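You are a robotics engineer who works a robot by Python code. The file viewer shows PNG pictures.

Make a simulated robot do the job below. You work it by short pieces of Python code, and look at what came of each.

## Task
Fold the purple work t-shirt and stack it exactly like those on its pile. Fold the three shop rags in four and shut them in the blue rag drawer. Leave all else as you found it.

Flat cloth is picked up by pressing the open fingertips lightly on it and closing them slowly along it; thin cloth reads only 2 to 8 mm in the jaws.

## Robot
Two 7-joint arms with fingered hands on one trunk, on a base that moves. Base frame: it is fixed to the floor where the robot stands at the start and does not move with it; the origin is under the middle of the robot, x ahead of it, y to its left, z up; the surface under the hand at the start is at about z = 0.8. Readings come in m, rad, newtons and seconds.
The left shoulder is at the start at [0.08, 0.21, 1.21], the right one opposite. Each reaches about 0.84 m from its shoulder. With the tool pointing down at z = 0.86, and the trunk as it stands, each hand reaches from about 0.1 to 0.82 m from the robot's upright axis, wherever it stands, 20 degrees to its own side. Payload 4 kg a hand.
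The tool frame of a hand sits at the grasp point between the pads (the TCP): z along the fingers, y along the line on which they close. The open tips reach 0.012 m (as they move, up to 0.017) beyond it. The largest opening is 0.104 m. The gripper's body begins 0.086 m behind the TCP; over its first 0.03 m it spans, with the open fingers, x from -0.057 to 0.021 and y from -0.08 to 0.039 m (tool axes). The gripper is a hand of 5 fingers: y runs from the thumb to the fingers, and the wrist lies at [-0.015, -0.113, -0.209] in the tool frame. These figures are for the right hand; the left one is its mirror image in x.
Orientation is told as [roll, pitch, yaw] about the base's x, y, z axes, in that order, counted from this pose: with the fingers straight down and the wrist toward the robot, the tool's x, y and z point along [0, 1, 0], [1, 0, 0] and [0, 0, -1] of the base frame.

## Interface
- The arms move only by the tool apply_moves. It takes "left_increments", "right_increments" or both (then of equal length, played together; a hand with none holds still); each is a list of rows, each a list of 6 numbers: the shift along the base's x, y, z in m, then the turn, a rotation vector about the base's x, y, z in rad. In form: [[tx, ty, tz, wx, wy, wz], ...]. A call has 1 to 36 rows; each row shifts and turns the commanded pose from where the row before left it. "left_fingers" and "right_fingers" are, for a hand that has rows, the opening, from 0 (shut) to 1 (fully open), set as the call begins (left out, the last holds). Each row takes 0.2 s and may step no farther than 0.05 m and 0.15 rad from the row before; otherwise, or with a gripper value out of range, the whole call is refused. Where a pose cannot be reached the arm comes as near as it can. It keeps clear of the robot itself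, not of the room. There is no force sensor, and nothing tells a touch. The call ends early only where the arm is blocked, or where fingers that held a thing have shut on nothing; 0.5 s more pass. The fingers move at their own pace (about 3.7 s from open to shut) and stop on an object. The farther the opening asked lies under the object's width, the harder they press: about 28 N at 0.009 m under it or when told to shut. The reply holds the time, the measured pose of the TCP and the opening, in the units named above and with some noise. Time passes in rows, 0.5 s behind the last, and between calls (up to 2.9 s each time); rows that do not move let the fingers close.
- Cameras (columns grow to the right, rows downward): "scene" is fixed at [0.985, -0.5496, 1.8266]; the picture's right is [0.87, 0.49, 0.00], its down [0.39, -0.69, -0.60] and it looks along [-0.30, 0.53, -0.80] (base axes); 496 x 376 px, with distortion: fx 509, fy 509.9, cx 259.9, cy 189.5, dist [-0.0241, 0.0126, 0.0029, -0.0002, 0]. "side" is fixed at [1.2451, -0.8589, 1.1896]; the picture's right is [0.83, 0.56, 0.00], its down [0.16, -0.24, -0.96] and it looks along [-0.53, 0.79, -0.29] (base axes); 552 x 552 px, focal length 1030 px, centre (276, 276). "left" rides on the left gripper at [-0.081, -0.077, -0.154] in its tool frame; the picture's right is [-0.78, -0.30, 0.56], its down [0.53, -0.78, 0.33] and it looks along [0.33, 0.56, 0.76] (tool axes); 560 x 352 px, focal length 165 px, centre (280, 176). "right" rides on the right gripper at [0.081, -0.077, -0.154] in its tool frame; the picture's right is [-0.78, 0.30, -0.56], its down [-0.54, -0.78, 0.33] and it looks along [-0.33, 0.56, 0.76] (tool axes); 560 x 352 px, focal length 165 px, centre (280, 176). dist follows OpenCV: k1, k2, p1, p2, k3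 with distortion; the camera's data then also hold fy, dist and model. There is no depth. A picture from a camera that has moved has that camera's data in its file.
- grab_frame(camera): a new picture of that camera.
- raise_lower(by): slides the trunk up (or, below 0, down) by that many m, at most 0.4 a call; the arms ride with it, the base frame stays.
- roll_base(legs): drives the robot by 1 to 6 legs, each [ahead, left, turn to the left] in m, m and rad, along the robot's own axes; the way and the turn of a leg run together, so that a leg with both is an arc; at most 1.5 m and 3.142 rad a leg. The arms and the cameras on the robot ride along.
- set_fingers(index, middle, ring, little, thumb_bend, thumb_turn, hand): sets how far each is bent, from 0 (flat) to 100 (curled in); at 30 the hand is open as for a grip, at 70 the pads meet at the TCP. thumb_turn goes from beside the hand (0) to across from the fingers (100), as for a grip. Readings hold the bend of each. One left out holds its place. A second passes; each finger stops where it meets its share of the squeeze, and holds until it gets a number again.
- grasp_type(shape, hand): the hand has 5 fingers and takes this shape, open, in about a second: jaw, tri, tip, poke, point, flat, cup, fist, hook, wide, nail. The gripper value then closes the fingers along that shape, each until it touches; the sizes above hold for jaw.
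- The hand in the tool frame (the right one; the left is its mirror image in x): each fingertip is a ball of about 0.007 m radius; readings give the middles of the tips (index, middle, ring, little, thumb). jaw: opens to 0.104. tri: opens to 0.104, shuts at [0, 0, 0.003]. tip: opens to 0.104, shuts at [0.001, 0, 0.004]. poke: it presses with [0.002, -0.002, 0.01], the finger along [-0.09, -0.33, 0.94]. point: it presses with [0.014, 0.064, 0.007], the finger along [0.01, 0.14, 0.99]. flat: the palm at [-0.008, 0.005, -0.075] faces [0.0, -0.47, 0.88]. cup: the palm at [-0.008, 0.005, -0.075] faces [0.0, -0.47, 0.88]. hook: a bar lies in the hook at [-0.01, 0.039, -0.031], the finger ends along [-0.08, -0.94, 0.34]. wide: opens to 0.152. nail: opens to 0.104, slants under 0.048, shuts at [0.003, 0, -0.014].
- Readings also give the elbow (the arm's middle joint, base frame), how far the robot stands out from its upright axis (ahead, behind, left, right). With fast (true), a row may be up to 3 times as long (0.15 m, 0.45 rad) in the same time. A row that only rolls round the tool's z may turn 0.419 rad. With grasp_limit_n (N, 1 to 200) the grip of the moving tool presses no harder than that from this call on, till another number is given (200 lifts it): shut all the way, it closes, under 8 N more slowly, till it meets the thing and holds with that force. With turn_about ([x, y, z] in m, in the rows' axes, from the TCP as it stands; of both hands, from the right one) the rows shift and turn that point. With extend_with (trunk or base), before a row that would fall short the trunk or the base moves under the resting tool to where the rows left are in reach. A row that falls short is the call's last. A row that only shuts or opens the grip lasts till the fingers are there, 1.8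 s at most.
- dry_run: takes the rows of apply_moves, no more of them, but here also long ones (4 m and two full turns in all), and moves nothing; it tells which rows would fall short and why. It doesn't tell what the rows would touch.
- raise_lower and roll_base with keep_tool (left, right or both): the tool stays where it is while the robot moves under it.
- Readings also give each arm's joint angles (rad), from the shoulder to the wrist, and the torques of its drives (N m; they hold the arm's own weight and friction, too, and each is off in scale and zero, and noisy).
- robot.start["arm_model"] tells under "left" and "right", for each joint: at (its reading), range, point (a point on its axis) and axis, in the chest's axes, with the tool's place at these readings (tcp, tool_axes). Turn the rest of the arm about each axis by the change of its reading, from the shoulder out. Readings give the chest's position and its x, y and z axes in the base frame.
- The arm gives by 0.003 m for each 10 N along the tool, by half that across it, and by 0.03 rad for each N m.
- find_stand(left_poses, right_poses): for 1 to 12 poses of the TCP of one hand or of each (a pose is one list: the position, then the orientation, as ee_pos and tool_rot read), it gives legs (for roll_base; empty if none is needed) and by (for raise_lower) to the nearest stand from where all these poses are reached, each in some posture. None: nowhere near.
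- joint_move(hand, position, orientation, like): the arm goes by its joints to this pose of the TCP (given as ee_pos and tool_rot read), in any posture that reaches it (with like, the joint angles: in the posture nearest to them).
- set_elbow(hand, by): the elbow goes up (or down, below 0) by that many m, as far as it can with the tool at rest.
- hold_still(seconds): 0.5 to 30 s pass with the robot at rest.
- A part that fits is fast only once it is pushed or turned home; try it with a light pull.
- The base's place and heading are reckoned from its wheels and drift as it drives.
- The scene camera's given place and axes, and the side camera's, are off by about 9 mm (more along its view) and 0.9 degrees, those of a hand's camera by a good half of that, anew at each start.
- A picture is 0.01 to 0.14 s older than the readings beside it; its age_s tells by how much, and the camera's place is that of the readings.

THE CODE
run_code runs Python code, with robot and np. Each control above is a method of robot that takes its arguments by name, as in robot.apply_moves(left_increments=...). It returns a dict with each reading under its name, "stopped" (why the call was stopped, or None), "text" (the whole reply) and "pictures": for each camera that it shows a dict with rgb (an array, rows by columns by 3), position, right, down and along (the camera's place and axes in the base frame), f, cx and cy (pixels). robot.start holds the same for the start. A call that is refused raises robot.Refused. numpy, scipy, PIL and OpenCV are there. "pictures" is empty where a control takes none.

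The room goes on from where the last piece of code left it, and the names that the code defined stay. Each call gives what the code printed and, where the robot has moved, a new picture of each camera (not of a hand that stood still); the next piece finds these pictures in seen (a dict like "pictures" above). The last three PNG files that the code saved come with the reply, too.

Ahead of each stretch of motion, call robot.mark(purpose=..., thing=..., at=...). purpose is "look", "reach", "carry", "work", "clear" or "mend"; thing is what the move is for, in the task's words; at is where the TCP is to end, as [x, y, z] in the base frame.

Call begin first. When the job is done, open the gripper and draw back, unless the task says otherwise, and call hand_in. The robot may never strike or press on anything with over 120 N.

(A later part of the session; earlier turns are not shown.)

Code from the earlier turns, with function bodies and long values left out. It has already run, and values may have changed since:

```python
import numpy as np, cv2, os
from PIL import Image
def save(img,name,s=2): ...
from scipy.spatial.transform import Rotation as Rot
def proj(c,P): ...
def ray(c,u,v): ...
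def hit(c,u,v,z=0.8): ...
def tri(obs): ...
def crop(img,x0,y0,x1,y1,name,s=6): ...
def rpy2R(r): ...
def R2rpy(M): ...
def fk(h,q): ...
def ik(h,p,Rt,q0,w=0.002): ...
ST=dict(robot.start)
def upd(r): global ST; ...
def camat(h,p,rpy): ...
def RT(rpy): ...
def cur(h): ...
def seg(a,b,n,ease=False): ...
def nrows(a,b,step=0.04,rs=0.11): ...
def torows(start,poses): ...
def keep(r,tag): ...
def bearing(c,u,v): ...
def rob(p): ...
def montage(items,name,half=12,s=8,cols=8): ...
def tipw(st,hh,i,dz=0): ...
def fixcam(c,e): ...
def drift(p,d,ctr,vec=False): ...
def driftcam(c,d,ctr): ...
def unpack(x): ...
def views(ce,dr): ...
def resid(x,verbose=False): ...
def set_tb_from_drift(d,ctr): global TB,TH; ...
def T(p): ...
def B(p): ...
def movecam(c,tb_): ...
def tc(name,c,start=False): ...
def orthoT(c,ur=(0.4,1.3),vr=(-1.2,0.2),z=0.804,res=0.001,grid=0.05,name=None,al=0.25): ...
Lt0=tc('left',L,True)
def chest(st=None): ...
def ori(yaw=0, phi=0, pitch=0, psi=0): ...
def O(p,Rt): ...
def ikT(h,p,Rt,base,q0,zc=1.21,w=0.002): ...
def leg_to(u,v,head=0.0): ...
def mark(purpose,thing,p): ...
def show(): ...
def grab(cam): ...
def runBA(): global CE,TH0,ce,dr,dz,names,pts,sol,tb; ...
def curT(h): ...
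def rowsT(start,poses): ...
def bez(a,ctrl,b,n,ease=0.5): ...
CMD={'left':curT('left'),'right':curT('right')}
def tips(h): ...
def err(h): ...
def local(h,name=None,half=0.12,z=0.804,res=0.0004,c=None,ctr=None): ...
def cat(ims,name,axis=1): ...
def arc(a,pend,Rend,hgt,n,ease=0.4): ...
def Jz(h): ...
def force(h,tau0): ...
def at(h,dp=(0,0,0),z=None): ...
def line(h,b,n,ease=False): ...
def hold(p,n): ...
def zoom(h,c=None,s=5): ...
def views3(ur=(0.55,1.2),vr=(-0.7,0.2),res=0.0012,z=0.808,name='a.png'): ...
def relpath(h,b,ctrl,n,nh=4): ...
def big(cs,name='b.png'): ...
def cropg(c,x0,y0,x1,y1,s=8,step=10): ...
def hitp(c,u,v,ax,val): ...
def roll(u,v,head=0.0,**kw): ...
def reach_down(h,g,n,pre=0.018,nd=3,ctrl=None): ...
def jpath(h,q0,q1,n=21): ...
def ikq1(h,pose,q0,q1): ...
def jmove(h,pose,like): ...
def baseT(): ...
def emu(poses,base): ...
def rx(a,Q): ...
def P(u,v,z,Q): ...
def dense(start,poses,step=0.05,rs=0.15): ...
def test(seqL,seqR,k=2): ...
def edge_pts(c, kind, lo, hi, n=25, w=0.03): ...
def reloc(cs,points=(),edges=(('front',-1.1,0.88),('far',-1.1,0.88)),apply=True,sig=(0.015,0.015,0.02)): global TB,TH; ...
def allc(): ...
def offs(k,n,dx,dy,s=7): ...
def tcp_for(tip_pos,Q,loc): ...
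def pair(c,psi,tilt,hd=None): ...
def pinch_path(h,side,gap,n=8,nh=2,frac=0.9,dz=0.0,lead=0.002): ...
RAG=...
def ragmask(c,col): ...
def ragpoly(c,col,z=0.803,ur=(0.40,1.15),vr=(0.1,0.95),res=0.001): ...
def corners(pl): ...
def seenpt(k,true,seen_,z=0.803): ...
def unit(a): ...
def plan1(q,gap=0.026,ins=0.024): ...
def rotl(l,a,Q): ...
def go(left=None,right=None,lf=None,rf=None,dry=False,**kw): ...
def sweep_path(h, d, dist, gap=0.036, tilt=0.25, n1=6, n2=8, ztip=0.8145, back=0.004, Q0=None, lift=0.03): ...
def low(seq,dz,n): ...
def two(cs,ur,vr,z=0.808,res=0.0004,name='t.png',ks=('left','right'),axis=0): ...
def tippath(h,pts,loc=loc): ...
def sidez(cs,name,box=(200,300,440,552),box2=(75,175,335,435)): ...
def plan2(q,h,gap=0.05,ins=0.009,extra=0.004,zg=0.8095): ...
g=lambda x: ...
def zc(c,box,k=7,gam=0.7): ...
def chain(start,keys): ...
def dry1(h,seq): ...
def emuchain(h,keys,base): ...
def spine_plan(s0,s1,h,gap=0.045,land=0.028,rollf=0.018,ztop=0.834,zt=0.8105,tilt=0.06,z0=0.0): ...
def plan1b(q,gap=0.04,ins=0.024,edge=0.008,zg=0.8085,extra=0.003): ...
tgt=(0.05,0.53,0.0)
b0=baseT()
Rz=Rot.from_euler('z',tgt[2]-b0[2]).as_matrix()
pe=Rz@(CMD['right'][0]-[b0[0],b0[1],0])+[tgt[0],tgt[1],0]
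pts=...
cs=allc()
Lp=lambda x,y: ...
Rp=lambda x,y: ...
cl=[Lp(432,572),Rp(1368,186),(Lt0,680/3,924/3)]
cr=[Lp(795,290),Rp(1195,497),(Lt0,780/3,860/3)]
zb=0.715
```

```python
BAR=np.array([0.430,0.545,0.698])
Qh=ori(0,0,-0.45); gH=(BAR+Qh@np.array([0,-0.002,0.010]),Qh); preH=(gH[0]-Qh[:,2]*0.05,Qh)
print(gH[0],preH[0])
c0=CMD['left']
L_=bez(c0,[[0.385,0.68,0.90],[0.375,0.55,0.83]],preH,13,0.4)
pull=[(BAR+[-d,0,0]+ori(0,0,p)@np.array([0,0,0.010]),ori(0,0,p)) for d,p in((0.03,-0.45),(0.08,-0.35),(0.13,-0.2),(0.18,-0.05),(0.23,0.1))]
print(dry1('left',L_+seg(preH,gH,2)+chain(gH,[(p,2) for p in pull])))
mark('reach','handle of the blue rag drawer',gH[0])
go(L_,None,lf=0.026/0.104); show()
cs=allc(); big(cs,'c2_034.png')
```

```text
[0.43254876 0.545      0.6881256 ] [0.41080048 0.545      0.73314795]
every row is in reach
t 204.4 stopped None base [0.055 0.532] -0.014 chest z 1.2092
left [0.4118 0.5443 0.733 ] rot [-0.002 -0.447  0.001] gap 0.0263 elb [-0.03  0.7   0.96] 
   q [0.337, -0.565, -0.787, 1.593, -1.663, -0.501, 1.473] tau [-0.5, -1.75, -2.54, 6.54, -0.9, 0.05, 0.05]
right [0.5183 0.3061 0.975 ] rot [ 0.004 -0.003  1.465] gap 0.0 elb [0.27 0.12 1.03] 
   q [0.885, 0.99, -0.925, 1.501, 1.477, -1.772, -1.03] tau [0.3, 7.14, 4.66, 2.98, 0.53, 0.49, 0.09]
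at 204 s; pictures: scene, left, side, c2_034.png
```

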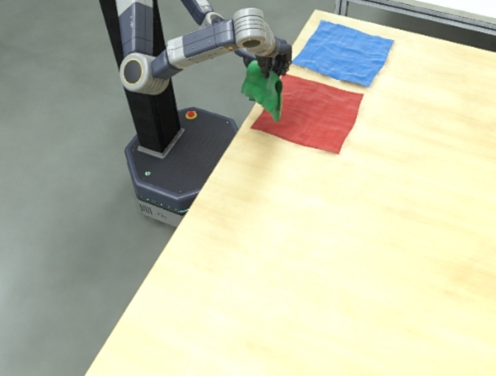

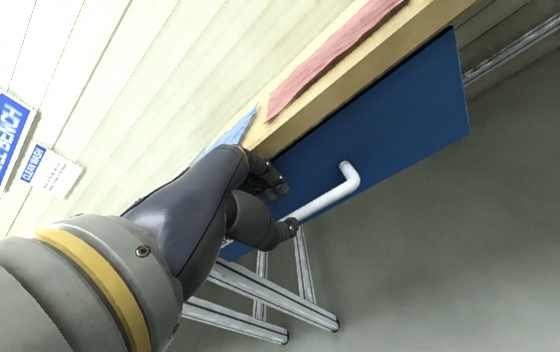

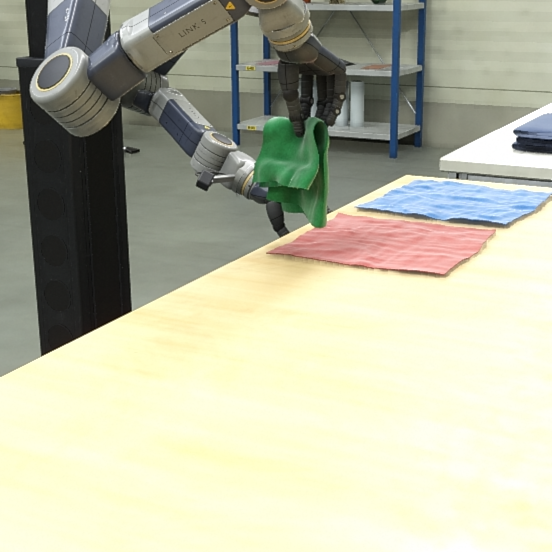

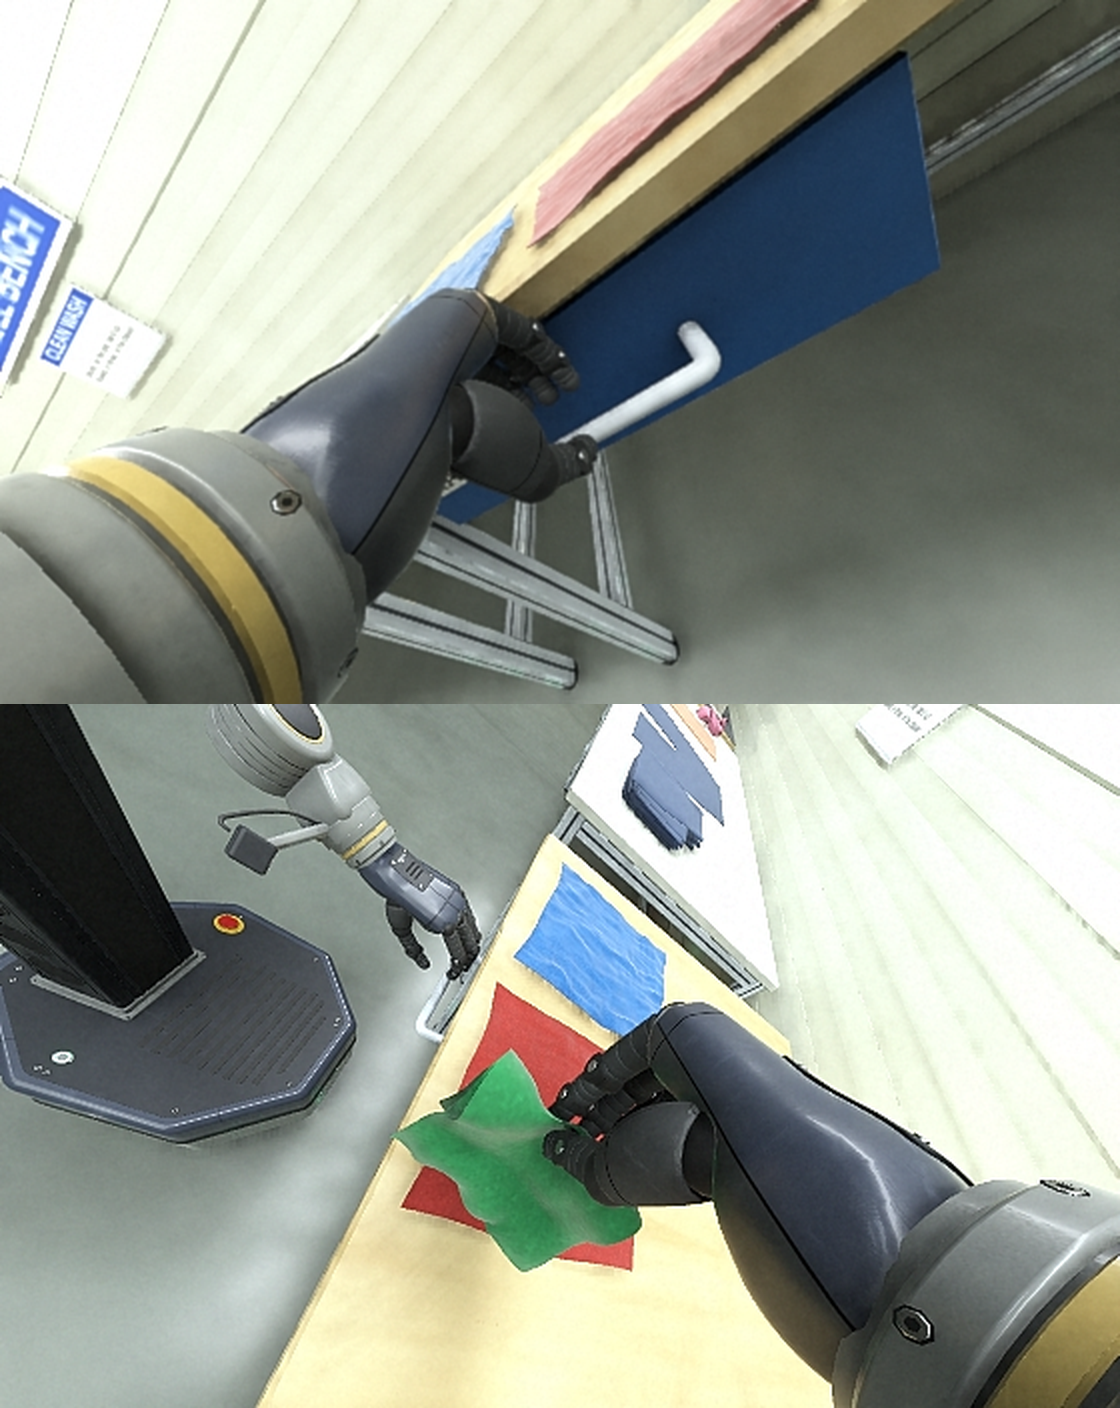

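```python
DRW_SHUT=cs['left']
im=zc(cs['left'],(130,260,250,390),7)
for v in np.arange(0.47,0.56,0.01):
    u_,v_=proj(cs['left'],np.array([0.430,v,0.698])); cv2.circle(im,(int((u_-250)*7),int((v_-130)*7)),4,(255,0,0),-1)
for u in (0.44,0.45,0.46,0.465):
    u_,v_=proj(cs['left'],np.array([u,0.468,0.698])); cv2.circle(im,(int((u_-250)*7),int((v_-130)*7)),4,(255,255,0),-1)
Image.fromarray(im).save('c2_035.png')
print([hitp(cs['left'],x/2,y/2,0,0.465).round(4) for x,y in((941,266),(907,57),(465,523),(688,328))])
```

```text
[array([0.465 , 0.3256, 0.6404]), array([0.465 , 0.3262, 0.7635]), array([0.465 , 0.7494, 0.6416]), array([0.465 , 0.4643, 0.7017])]
at 204 s; pictures: c2_035.png
```

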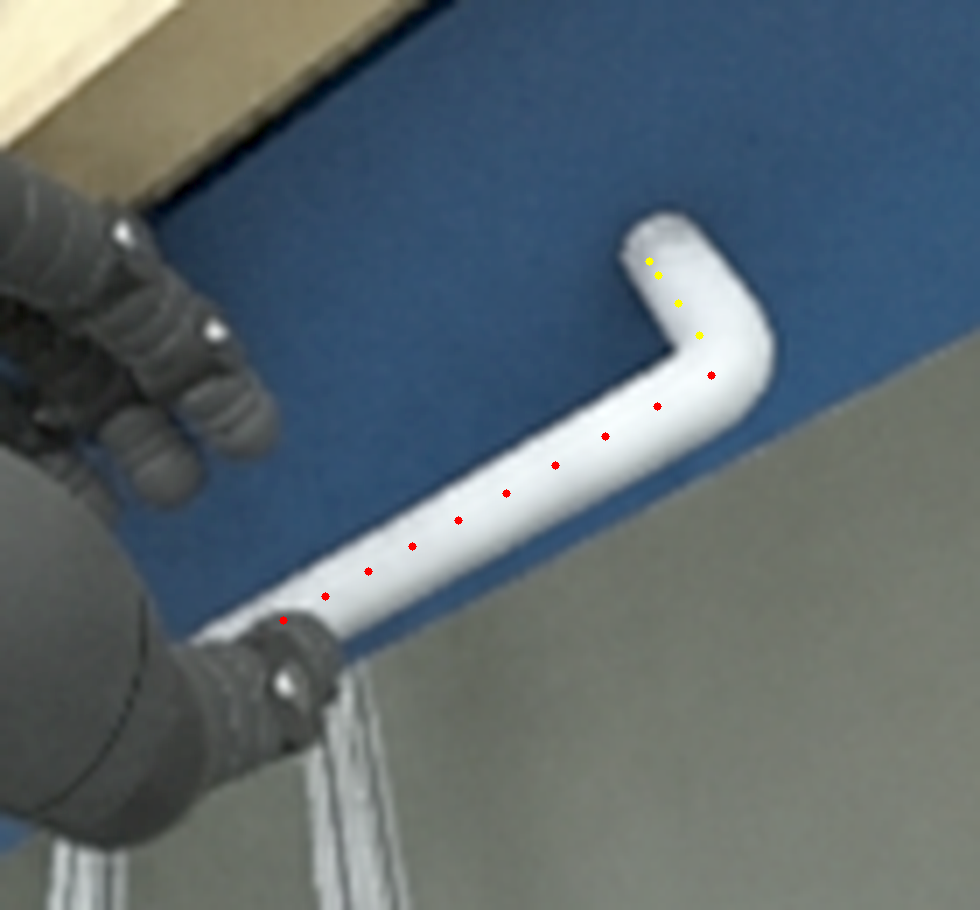

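```python
go(line('left',gH,4,True),None); print(err('left'))
go(hold(gH,3),None,lf=0); show(); print(np.round(ST['left_fingertips'],4),err('left'))
tauL=np.array(ST['left_joint torques'])
mark('work','blue rag drawer: pull it open',pull[-1][0])
go(seg(gH,pull[0],4,True),None); show(); print(err('left'),force('left',tauL),np.round(ST['left_fingertips'],4))
cs=allc(); big(cs,'c2_036.png')
```

```text
(array([-0.4, -0.2,  0.1]), array([-0.   , -0.005, -0.001]))
t 207.8 stopped None base [0.055 0.532] -0.014 chest z 1.2089
left [0.433  0.5456 0.6845] rot [ 0.007 -0.447 -0.01 ] gap 0.0014 elb [0.01 0.72 0.94] 
   q [0.325, -0.407, -0.817, 1.382, -1.717, -0.539, 1.663] tau [-0.78, 0.37, -3.22, 11.26, -1.76, -0.15, 0.6]
right [0.5184 0.3062 0.9751] rot [ 0.004 -0.003  1.465] gap 0.0 elb [0.27 0.12 1.03] 
   q [0.885, 0.99, -0.923, 1.503, 1.478, -1.773, -1.028] tau [0.17, 7.57, 4.72, 2.85, 0.53, 0.52, 0.09]
[[-0.0053  0.0041  0.0018]
 [ 0.0101  0.0005  0.0023]
 [ 0.0266  0.0053  0.0005]
 [ 0.0432  0.011  -0.0124]
 [ 0.0001 -0.0061  0.0017]] (array([ 0.4,  0.6, -3.6]), array([ 0.006,  0.003, -0.007]))
t 208.9 stopped None base [0.055 0.532] -0.014 chest z 1.209
left [0.41   0.5463 0.6847] rot [ 0.005 -0.45  -0.01 ] gap 0.0004 elb [-0.01  0.72  0.95] 
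   q [0.258, -0.466, -0.763, 1.408, -1.803, -0.559, 1.738] tau [-2.58, -3.11, -5.43, 10.3, -1.4, -0.25, 0.65]
right [0.5191 0.3063 0.9747] rot [ 0.005 -0.004  1.465] gap 0.0 elb [0.27 0.12 1.03] 
   q [0.887, 0.988, -0.923, 1.506, 1.478, -1.773, -1.026] tau [-0.17, 7.54, 4.57, 2.65, 0.52, 0.53, 0.07]
(array([ 5.7,  1.3, -4.3]), array([ 0.005, -0.   , -0.007])) (array([ 8.3,  1. , -3.5]), 3.7) [[-0.0079  0.0035  0.0029]
 [ 0.0096  0.0017  0.0018]
 [ 0.0281  0.0048 -0.0007]
 [ 0.0421  0.0114 -0.0124]
 [-0.001  -0.0063  0.0017]]
at 209 s; pictures: scene, left, side, c2_036.png
```

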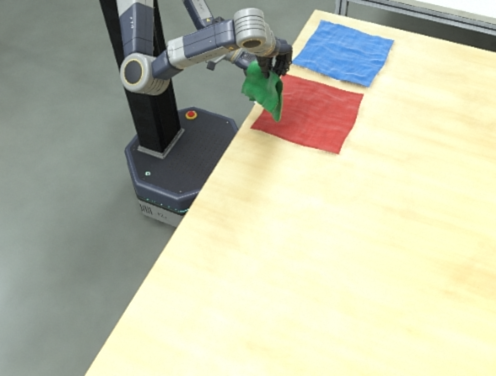

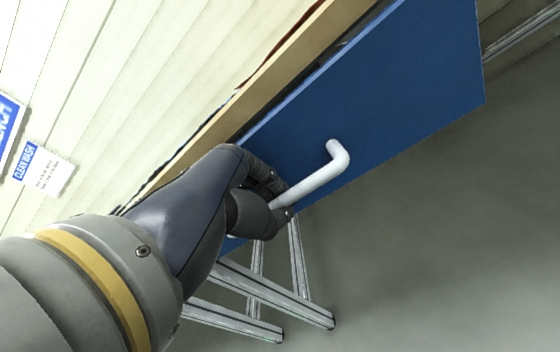

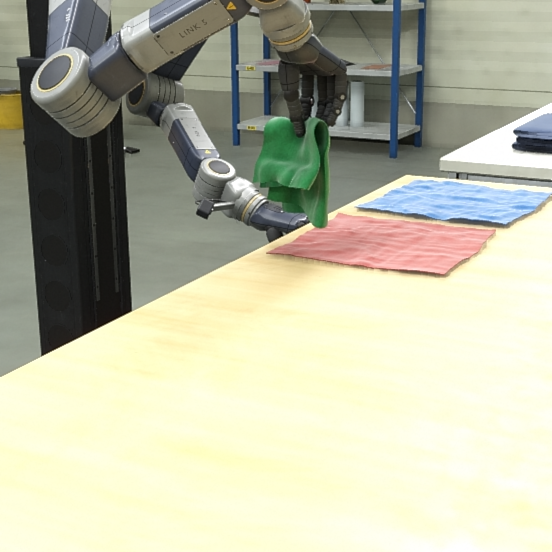

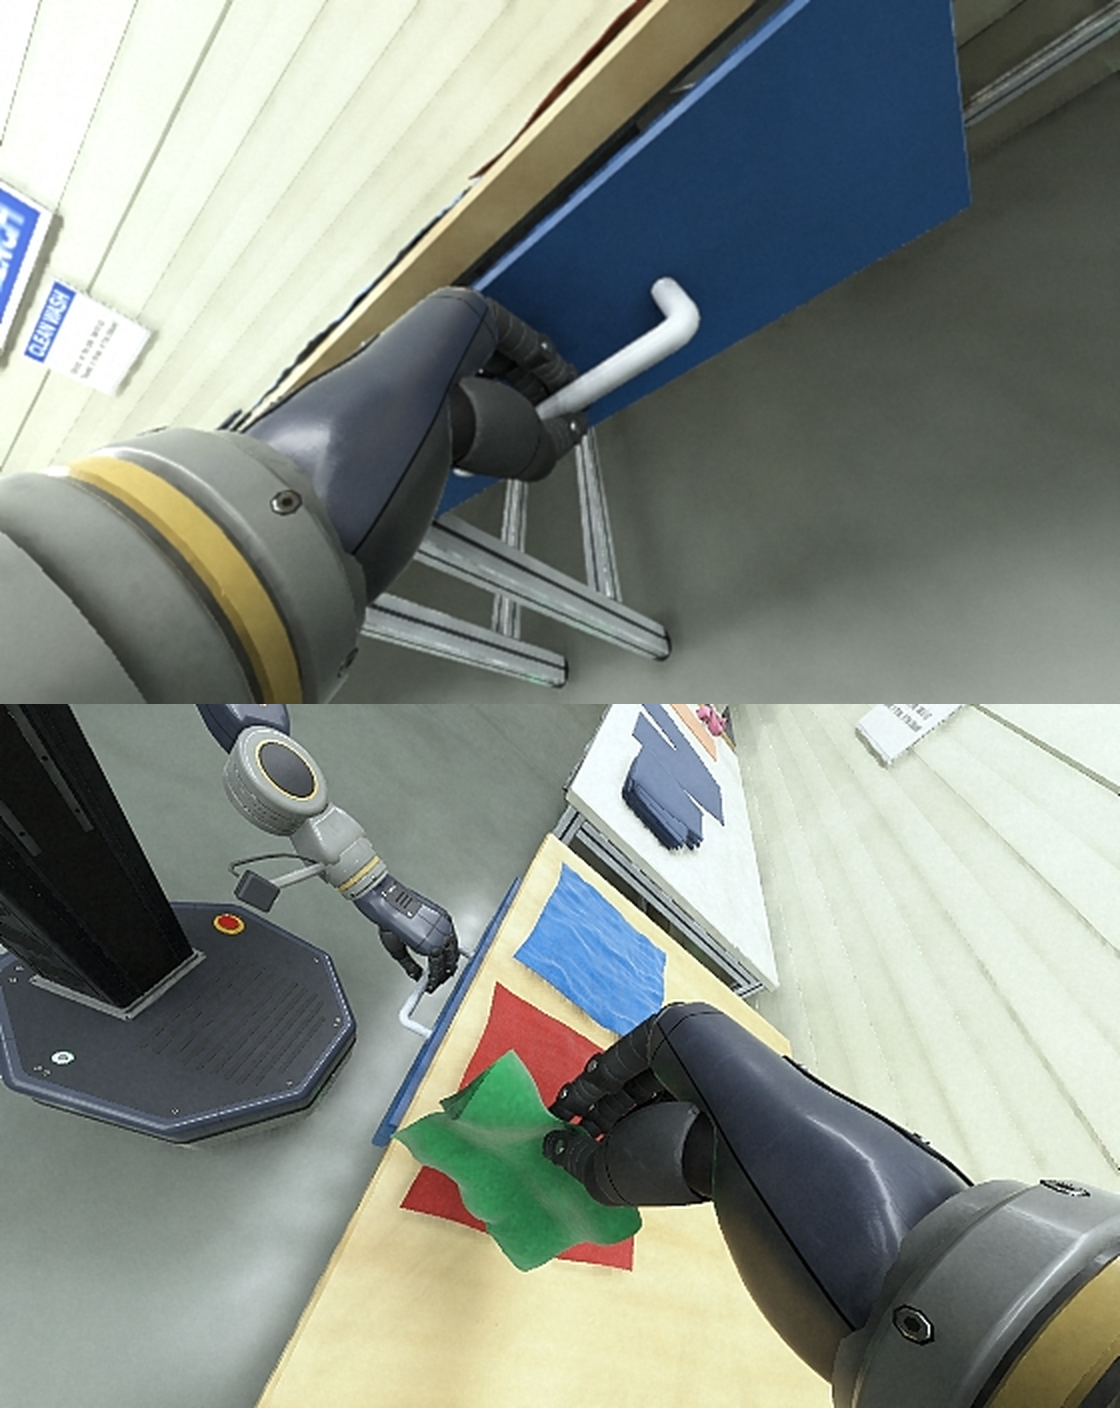

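```python
p,Q=curT('left'); c=cs['left']
def toolhit(h,c,u,v,x):
    p,Q=curT(h); o=Q.T@(c['position']-p); d=Q.T@ray(c,u,v); return o+d*(x-o[0])/d[0]
Image.fromarray(zc(c,(130,250,210,330),8,0.5)).save('c2_037.png')
for u,v in((271.5,174),(285,191)): print(toolhit('left',c,u,v,-0.0145).round(4))
print('bar in tool',toolhit('left',c,305,187,-0.03).round(4), (Q.T@(np.array([p[0]-0.004,0.545,0.698])-p)).round(4))
for pe in(-0.35,-0.25,-0.15,0.0):
  for D in(0.18,0.20,0.22,0.24):
    ks=[(BAR+[-d,0,0]+ori(0,0,pp)@np.array([0,0,0.014]),ori(0,0,pp)) for d,pp in zip(np.linspace(0.05,D,8),np.linspace(-0.44,pe,8))]
    print(pe,D,dry1('left',ks)[:130])
```

```text
[-0.0145  0.0281 -0.0293]
[-0.0145  0.0115 -0.0124]
bar in tool [-0.03    0.0148  0.0106] [-0.0012  0.0022 -0.0137]
-0.35 0.18 every row is in reach
-0.35 0.2 every row is in reach
-0.35 0.22 every row is in reach
-0.35 0.24 left hand would fall short: row 8 (row 8: the arm would meet the robot's body; short by 0.015 m and 0.0 rad; no clear posture reac
-0.25 0.18 every row is in reach
-0.25 0.2 every row is in reach
-0.25 0.22 every row is in reach
-0.25 0.24 every row is in reach
-0.15 0.18 every row is in reach
-0.15 0.2 every row is in reach
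-0.15 0.22 every row is in reach
-0.15 0.24 every row is in reach
0.0 0.18 every row is in reach
0.0 0.2 every row is in reach
0.0 0.22 every row is in reach
0.0 0.24 every row is in reach
at 209 s; pictures: scene, side, c2_037.png
```

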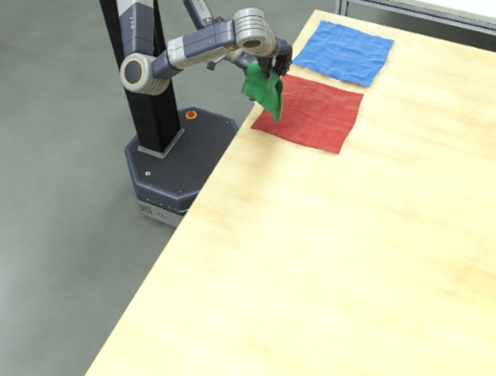

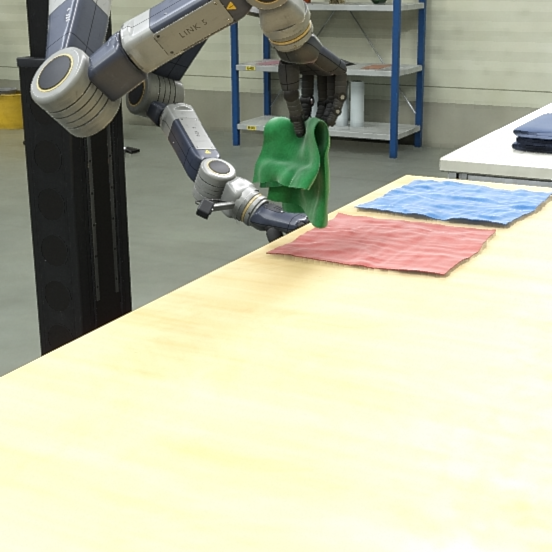

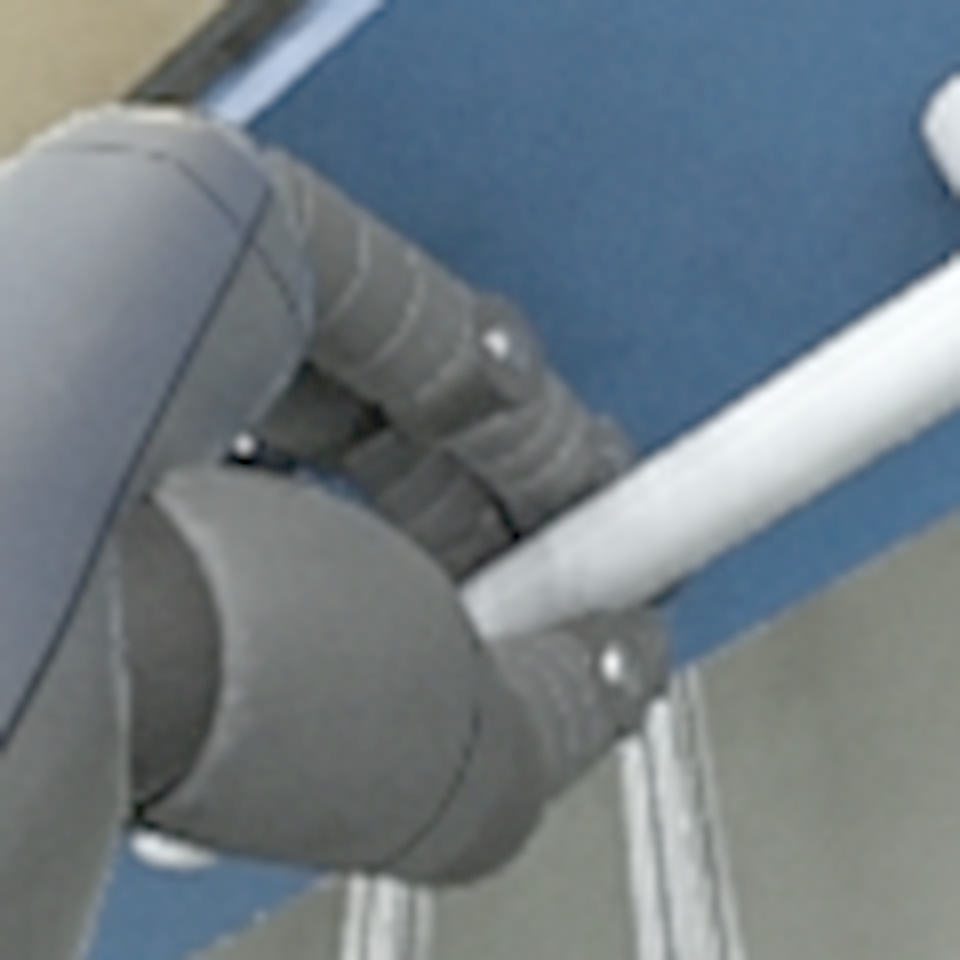

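```python
ds=[0.042,0.06,0.08,0.10,0.12,0.14,0.158,0.175,0.19,0.204,0.216,0.225,0.23]
ks=[(BAR+[-d,0,0]+ori(0,0,pp)@np.array([0,0,0.0135]),ori(0,0,pp)) for d,pp in zip(ds,np.linspace(-0.44,-0.30,len(ds)))]
print(dry1('left',ks))
go(ks,None); show(); print(err('left'),force('left',tauL),np.round(ST['left_fingertips'],4))
cs=allc(); big(cs,'c2_038.png')
```

```text
every row is in reach
t 213.3 stopped None base [0.055 0.532] -0.014 chest z 1.2089
left [0.2095 0.5462 0.6829] rot [ 0.003 -0.302 -0.01 ] gap 0.0 elb [0.01 0.84 0.95] 
   q [-0.583, -0.508, -0.817, 1.487, -1.407, -1.286, 1.881] tau [-2.4, -3.28, -7.51, 7.93, -1.31, 1.16, 0.63]
right [0.5187 0.3071 0.975 ] rot [ 0.004 -0.002  1.465] gap 0.0 elb [0.27 0.12 1.03] 
   q [0.887, 0.988, -0.923, 1.503, 1.477, -1.773, -1.028] tau [-0.01, 7.4, 4.6, 2.69, 0.5, 0.5, 0.08]
(array([ 5.5,  1.2, -2.2]), array([ 0.003, -0.002, -0.009])) (array([9.2, 3.9, 5.2]), 9.8) [[-0.0072  0.0052  0.0039]
 [ 0.0114  0.0008  0.0026]
 [ 0.0271  0.005  -0.0004]
 [ 0.0432  0.0123 -0.0135]
 [ 0.0003 -0.0055  0.0017]]
at 213 s; pictures: scene, left, side, c2_038.png
```

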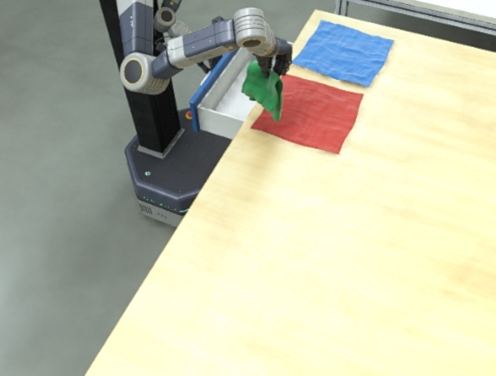

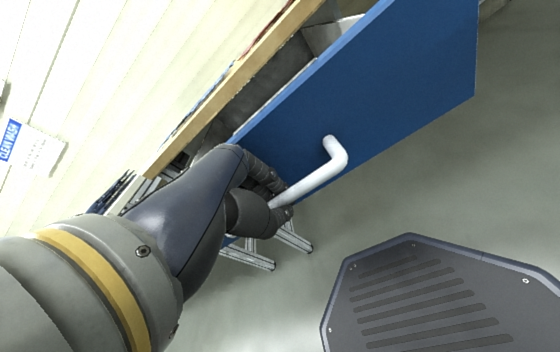

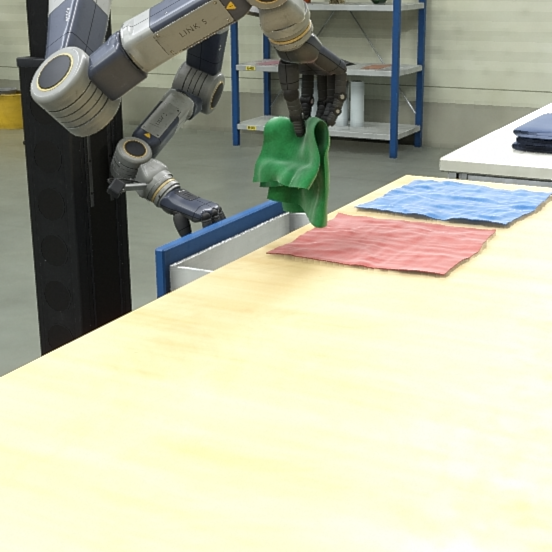

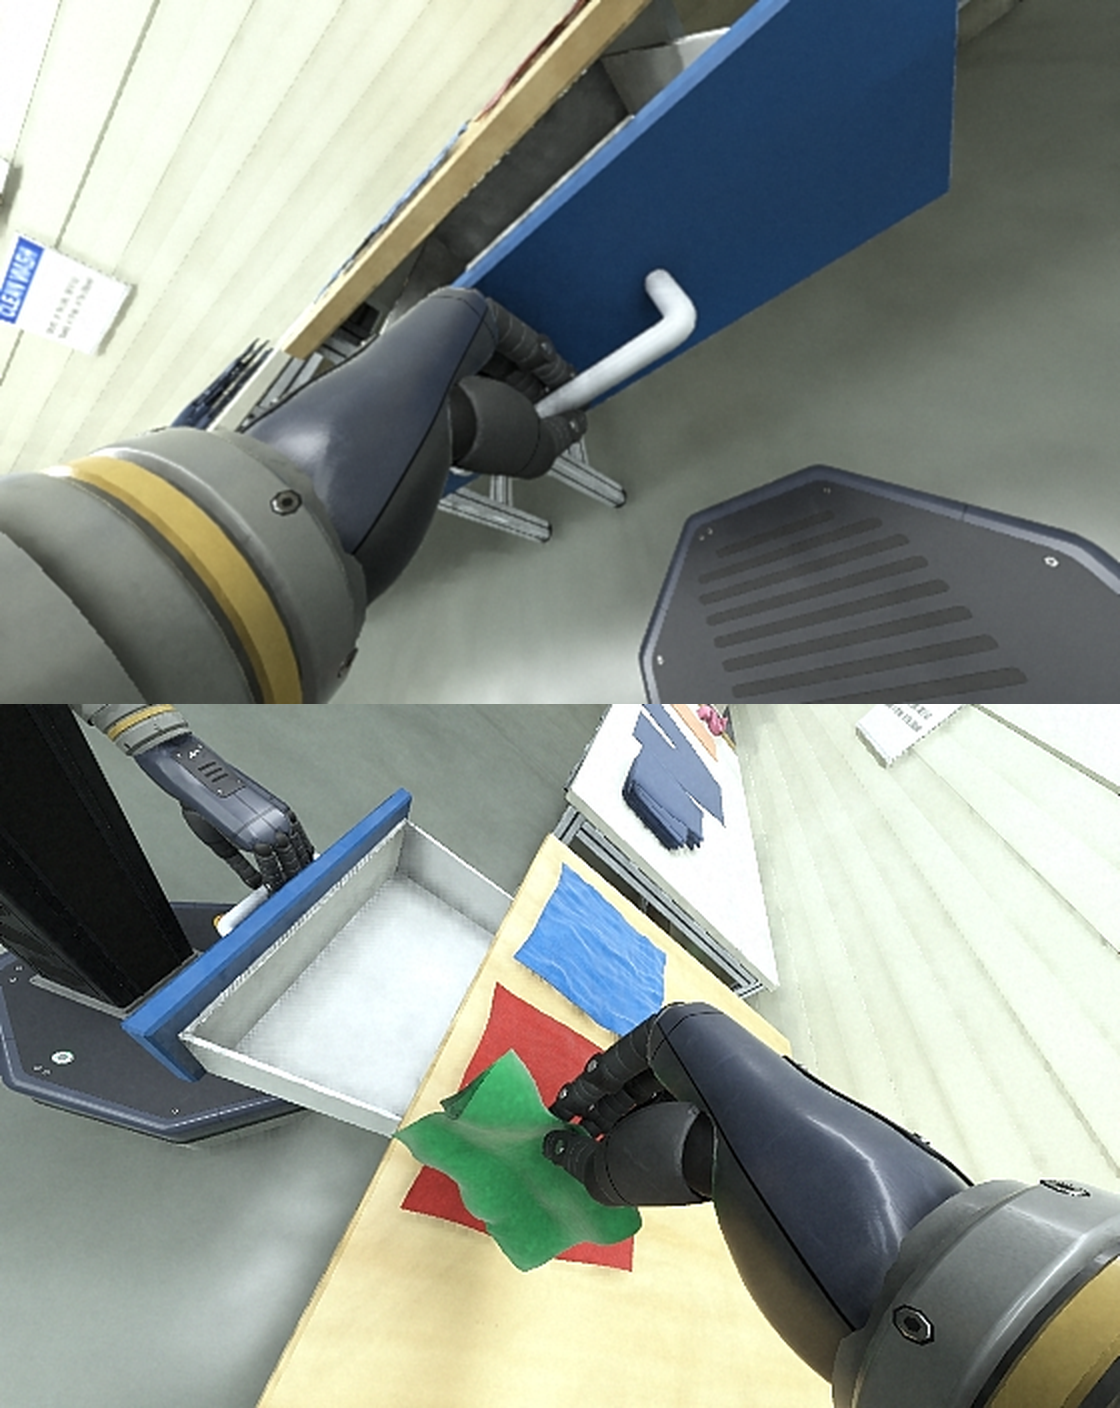

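```python
cat([zc(cs['right'],(30,230,50,280),4,1.3),zc(cs['scene'],(40,150,175,275),7,1.3),],'c2_039.png')
Image.fromarray(zc(cs['side'],(190,310,145,325),7,1.3)).save('c2_040.png')
```

```text
at 213 s; pictures: c2_039.png, c2_040.png
```

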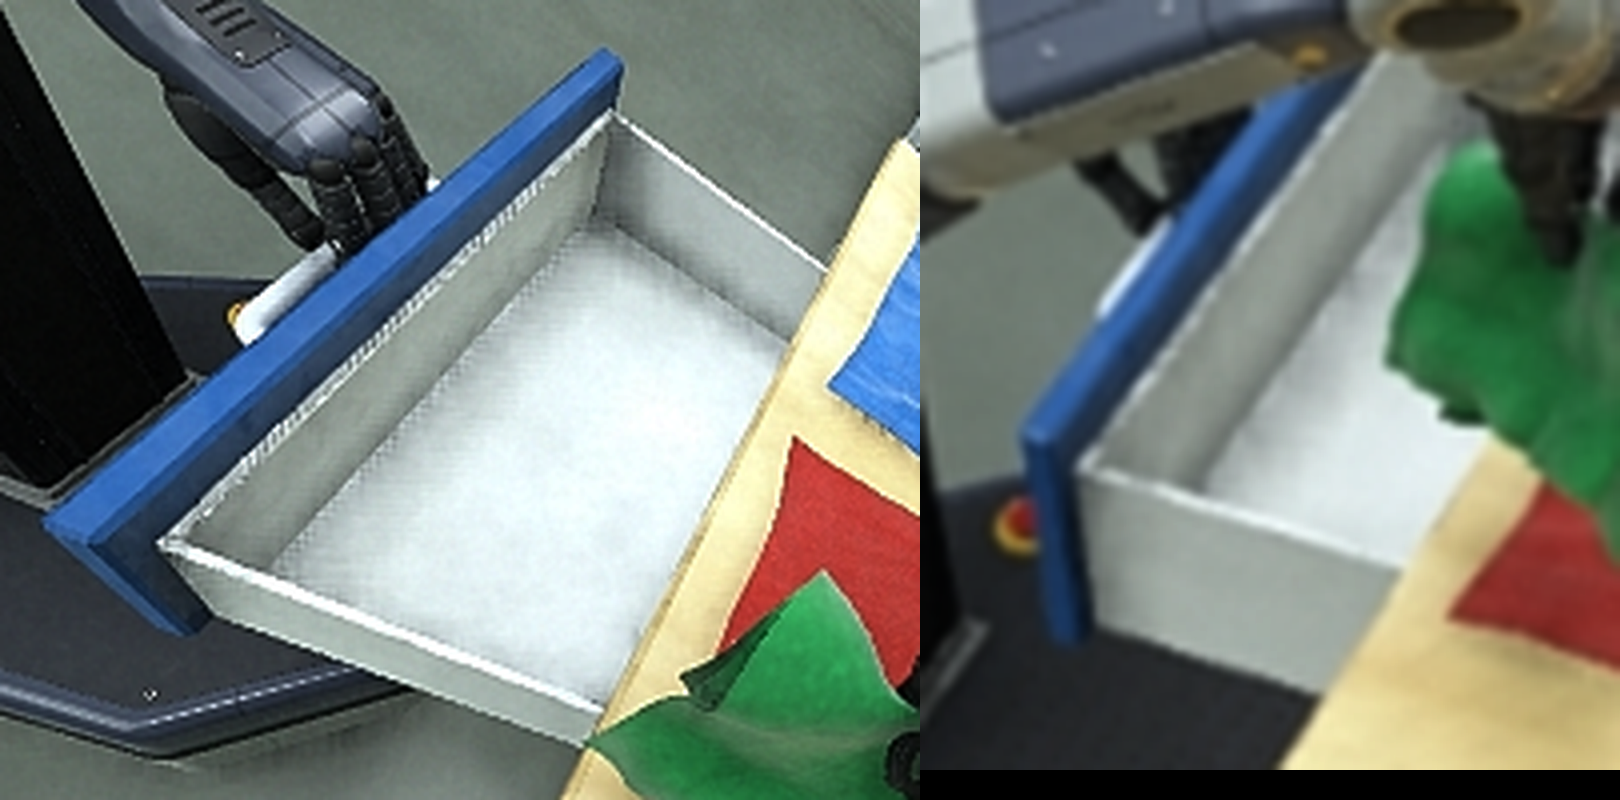

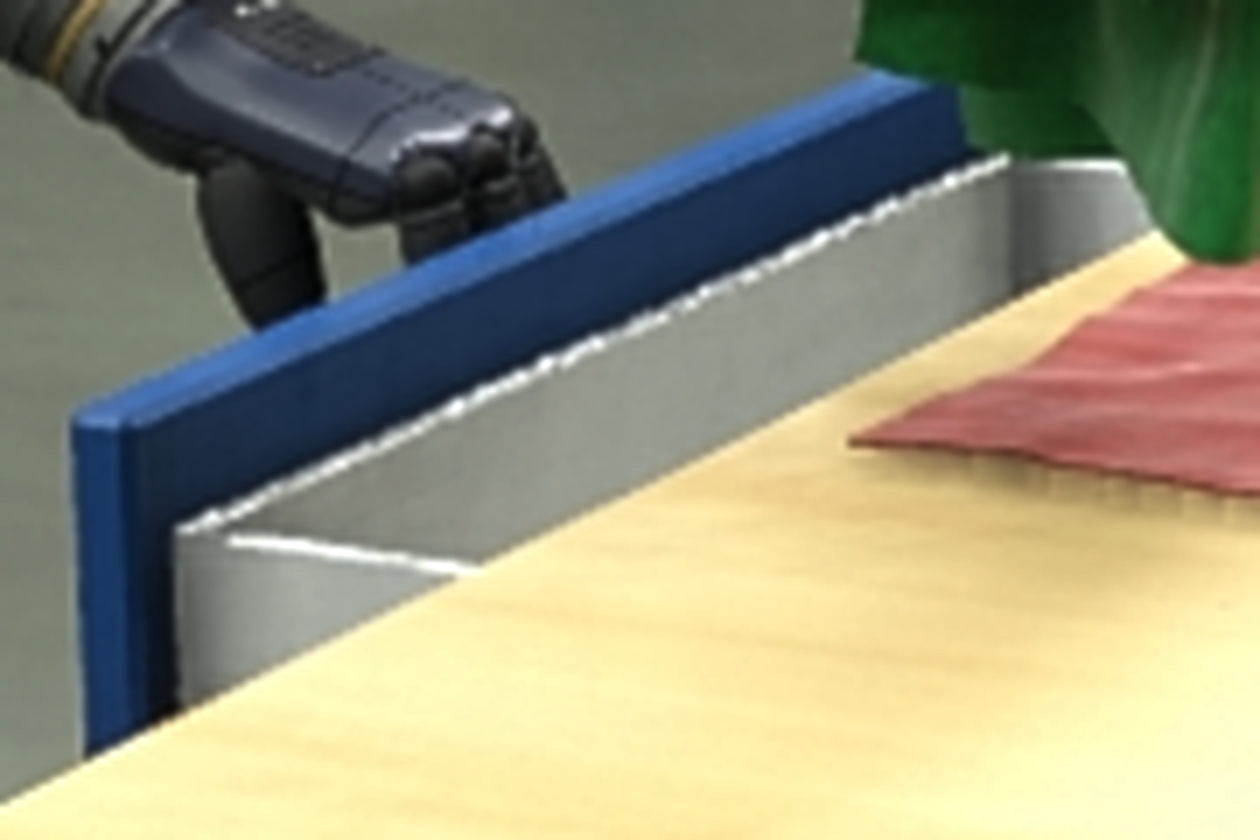

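```python
Rp=lambda x,y:(cs['right'],50+x/4,30+y/4); Sp=lambda x,y:(cs['scene'],175+(x-920)/7,40+y/7); Dp=lambda x,y:(cs['side'],145+x/7,190+y/7)
print('rim right outer',tri([Rp(160,543),Sp(1080,465),Dp(175,530)]))
print('rim left inner',tri([Rp(612,118),Dp(1008,162)]))
print('front top right outer',tri([Rp(45,522),Sp(1024,428),Dp(72,418)]))
print('front top right inner',tri([Rp(90,542),Sp(1056,440),Dp(135,428)]))
print('front top left',tri([Rp(603,48),Dp(872,70)]))
print('box bottom right outer',tri([Rp(212,615),Sp(1095,624)]))
for uf in(0.258,0.262,0.266): print('floor left corner',hitp(*Rp(594,214),0,uf).round(4),'floor front',hitp(*Rp(270,565),0,uf).round(4),hitp(*Sp(1198,484),0,uf).round(4),hitp(*Sp(1390,238),0,uf).round(4))
for z in(0.645,0.65,0.655): print(z,hit(*Rp(594,214),z).round(4),hit(*Rp(790,347),z).round(4),hit(*Rp(270,565),z).round(4),hit(*Sp(1198,484),z).round(4))
for z in(0.735,0.74): print(z,[hit(*p,z).round(4) for p in (Rp(185,543),Rp(600,712),Rp(615,113),Rp(826,270))])
```

```text
rim right outer (array([0.26576627, 0.33832087, 0.73494309]), [array([-2.4, -0.5]), array([0.4, 0.3]), array([0.9, 0. ])])
rim left inner (array([0.27301983, 0.74557053, 0.7349708 ]), [array([-0.9, -0.1]), array([ 1.2, -0.4])])
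front top right outer (array([0.24831776, 0.32429422, 0.76275031]), [array([-2.3, -0.7]), array([0.3, 0.3]), array([0.8, 0. ])])
front top right inner (array([0.2641227 , 0.32356744, 0.76266488]), [array([-0.3, -0.2]), array([0.1, 0.1]), array([-0.1, -0.1])])
front top left (array([0.24082314, 0.7556892 , 0.76112905]), [array([-6.4, -0.4]), array([ 8.1, -3.2])])
box bottom right outer (array([0.26415969, 0.33621007, 0.63586333]), [array([-1.6, -0.2]), array([0.7, 0.2])])
floor left corner [0.258  0.811  0.5818] floor front [0.258  0.3829 0.5961] [0.258  0.4492 0.6248] [0.258  0.6732 0.6061]
floor left corner [0.262  0.798  0.5943] floor front [0.262  0.3798 0.6083] [0.262  0.4425 0.6321] [0.262  0.6652 0.6135]
floor left corner [0.266  0.7849 0.6069] floor front [0.266  0.3766 0.6206] [0.266  0.4358 0.6394] [0.266  0.6572 0.6209]
0.645 [0.2781 0.7452 0.645 ] [0.4701 0.7435 0.645 ] [0.274  0.3703 0.645 ] [0.2691 0.4307 0.645 ]
0.65 [0.2797 0.74   0.65  ] [0.4697 0.7383 0.65  ] [0.2756 0.369  0.65  ] [0.2718 0.4261 0.65  ]
0.655 [0.2813 0.7348 0.655 ] [0.4692 0.7331 0.655 ] [0.2773 0.3677 0.655 ] [0.2745 0.4216 0.655 ]
0.735 [array([0.2749, 0.3426, 0.735 ]), array([0.459 , 0.3384, 0.735 ]), array([0.2738, 0.7546, 0.735 ]), array([0.4609, 0.7534, 0.735 ])]
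0.74 [array([0.2769, 0.3414, 0.74  ]), array([0.4586, 0.3372, 0.74  ]), array([0.2758, 0.7481, 0.74  ]), array([0.4605, 0.7469, 0.74  ])]
at 213 s; pictures: none, as the robot has not moved
```

```python
cat([zc(cs['side'],(105,235,240,345),6),zc(cs['scene'],(50,128,232,295),10),zc(cs['right'],(165,295,190,330),6)],'c2_041.png')
```

```text
at 213 s; pictures: none, as the robot has not moved
```

View /c2_041.png

```text
The path /c2_041.png does not exist. Please provide a valid path.
```

```python
import os; print(os.getcwd())
cat([zc(cs['side'],(105,235,240,345),6),zc(cs['scene'],(50,128,232,295),10),zc(cs['right'],(165,295,190,330),6)],'c2_042.png')
```

```text
/workdir/runs/start0
at 213 s; pictures: none, as the robot has not moved
```

View /workdir/runs/start0/c2_042.png

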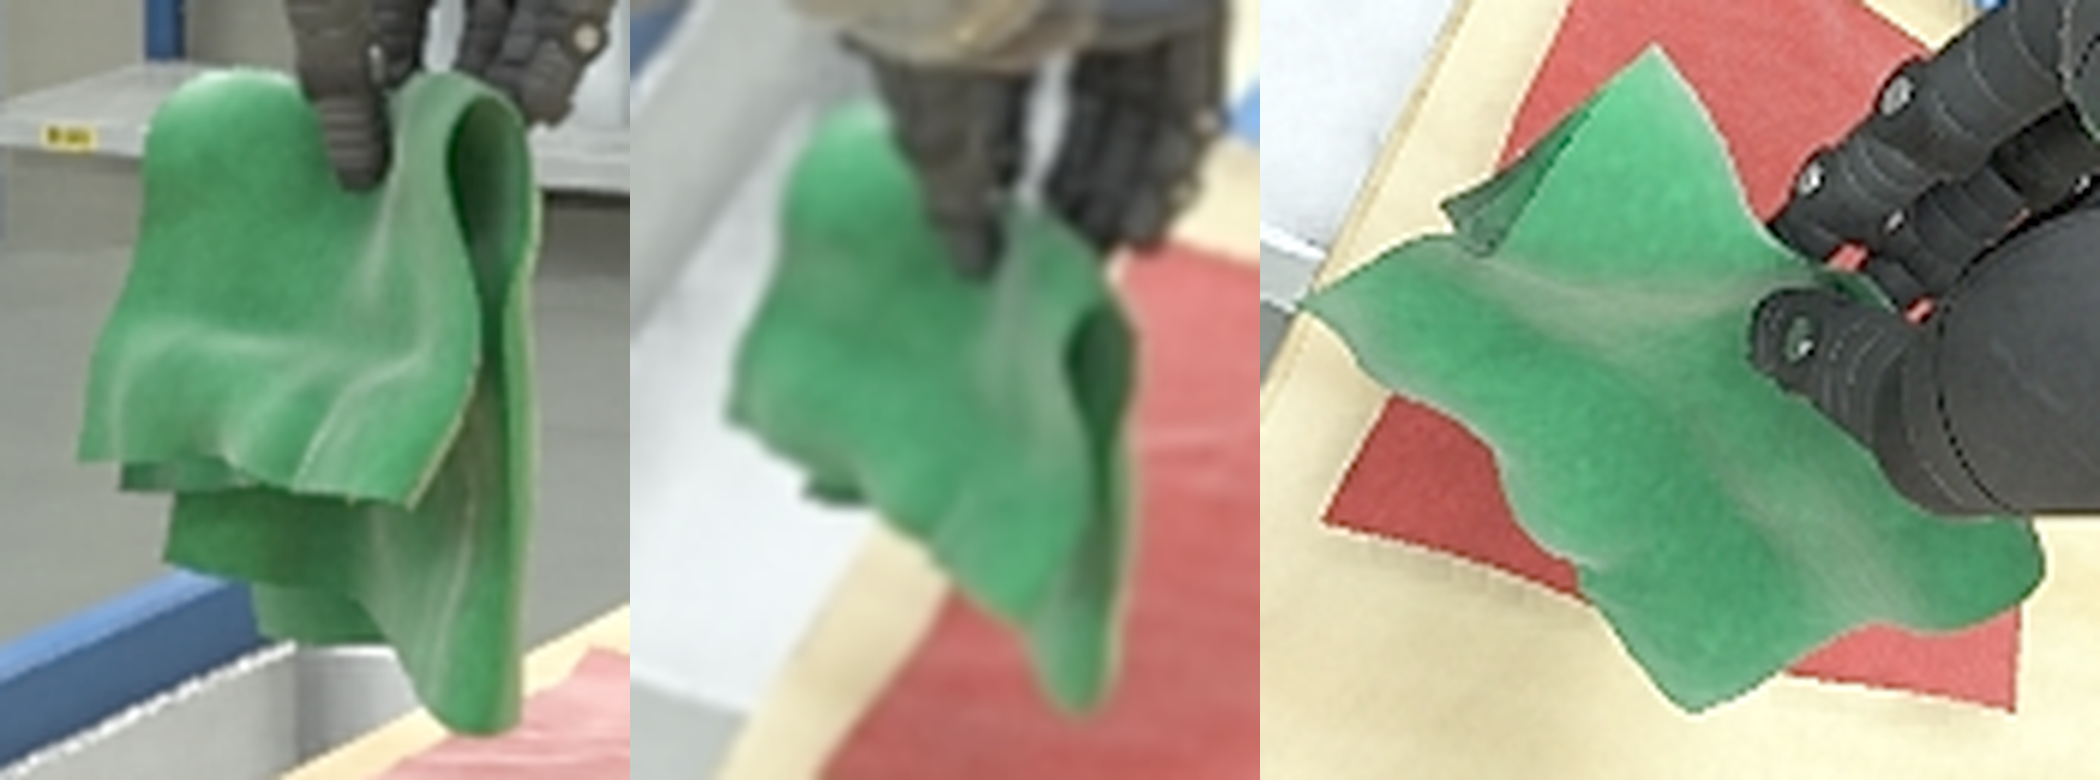

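```python
Dp=lambda x,y:(cs['side'],240+x/6,105+y/6); Sp=lambda x,y:(cs['scene'],232+(x-630)/10,50+y/10); Rp=lambda x,y:(cs['right'],190+(x-1260)/6,165+y/6)
p=curT('right')[0]
for n,c in dict(top_near=[Dp(80,460),Sp(728,418),Rp(1298,303)],top_far=[Dp(410,505),Sp(1030,622),Rp(1695,712)],bot_far=[Dp(485,735),Sp(1080,712)],l3_near=[Dp(165,560),Sp(805,492)],l4_near=[Dp(262,635),Rp(1445,207)],spine_near=[Dp(205,75),Sp(850,105),Rp(1652,45)],spine_far=[Dp(485,90),Sp(1105,295),Rp(2040,560)],thumb=[Dp(358,165),Sp(972,255)]).items():
    X,r=tri(c); print(n,(X-p).round(3),[x.tolist() for x in r])
```

```text
top_near [-0.073 -0.017 -0.079] [[0.6, -0.5], [0.3, 0.2], [-1.6, -0.0]]
top_far [ 0.037 -0.068 -0.07 ] [[-0.6, -0.5], [0.2, 0.3], [0.2, -0.5]]
bot_far [ 0.039 -0.035 -0.131] [[-0.9, 0.1], [0.5, -0.1]]
l3_near [-0.054 -0.011 -0.103] [[0.1, -0.0], [-0.1, 0.0]]
l4_near [-0.047  0.028 -0.129] [[1.6, -0.5], [-1.5, 0.3]]
spine_near [-0.051  0.018  0.011] [[4.0, -1.6], [-0.2, -0.6], [-6.2, 2.3]]
spine_far [ 0.042 -0.035  0.018] [[1.2, -0.3], [-0.1, -0.4], [-1.7, 1.1]]
thumb [-0.005 -0.008 -0.006] [[-0.2, 0.0], [0.1, -0.0]]
at 213 s; pictures: none, as the robot has not moved
```

```python
DR=dict(u0=0.273,v0=0.342,v1=0.748,zf=0.642,rim=0.735)
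def layQ(yaw,tilt,lean,s=1):  # s=+1: rag body toward -v (right hand), -1: toward +v (left hand)
    return Rot.from_euler('y',-lean).as_matrix()@Rot.from_euler('x',-s*tilt).as_matrix()@ori(yaw)
Qa=layQ(1.85,0.0,0.08); print(Qa.round(2), layQ(1.85,0.35,0.08).round(2))
U=0.362
c0=CMD['right']; over=P(U,0.40,0.90,Qa)
R_=bez(c0,[[0.43,0.36,0.985],[U,0.40,0.985]],over,9,0.2)+seg(over,P(U,0.40,0.785,Qa),5)
lay=[P(U,v,z,layQ(1.85,t,0.08)) for v,z,t in((0.406,0.768,0.03),(0.42,0.755,0.07),(0.44,0.742,0.12),(0.458,0.725,0.18),(0.47,0.705,0.24),(0.476,0.685,0.3),(0.478,0.668,0.34),(0.478,0.659,0.35))]
R_+=lay[:3]
c1=CMD['left']; rel=(c1[0]+[0.002,0,0.0],c1[1]); up=(rel[0]+[0,0,0.045],ori(0,0,-0.28)); wait=P(0.42,0.79,0.90,ori(-0.2))
L_=seg(c1,rel,4)+seg(rel,up,2)+bez(up,[[0.21,0.56,0.86],[0.27,0.70,0.90]],wait,11,0.3)
print(len(L_),len(R_)); go(L_,R_,dry=True); print(dry1('right',R_+lay[3:]))
q=np.array(ST['right_joint angles'])
for p in (over,lay[0],lay[3],lay[-1]):
    q,e,el,wr=ikT('right',p[0],p[1],baseT(),q); print('   ',q.round(2),np.round(e,4),el.round(2),wr.round(2))
```

```text
[[-0.96 -0.27  0.08]
 [-0.28  0.96  0.  ]
 [-0.08 -0.02 -1.  ]] [[-0.97 -0.25  0.08]
 [-0.26  0.9  -0.34]
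 [ 0.02 -0.35 -0.94]]
17 17
left hand would fall short: row 12, 13, 14, 15, 16, 17 (row 12: the arm would meet the robot's body; short by 0.004 m and 0.0 rad; another posture of the arm reaches the last pose; with extend_with the robot looks for a place from which the rows are in reach)
every row is in reach
    [ 1.22  0.63 -1.44  2.05  1.3  -1.74 -1.15] 0.0 [0.17 0.15 0.97] [0.39 0.3  1.11]
    [ 1.44  0.57 -1.9   1.79  1.11 -1.4  -1.41] 0.0 [0.13 0.15 0.96] [0.39 0.31 0.98]
    [ 1.17  0.42 -1.86  1.68  0.82 -1.35 -1.21] 0.0 [0.16 0.19 0.94] [0.39 0.39 0.95]
    [ 0.81  0.37 -1.72  1.43  0.63 -1.25 -1.06] 0.0 [0.19 0.23 0.93] [0.39 0.45 0.89]
at 213 s; pictures: scene, side
```

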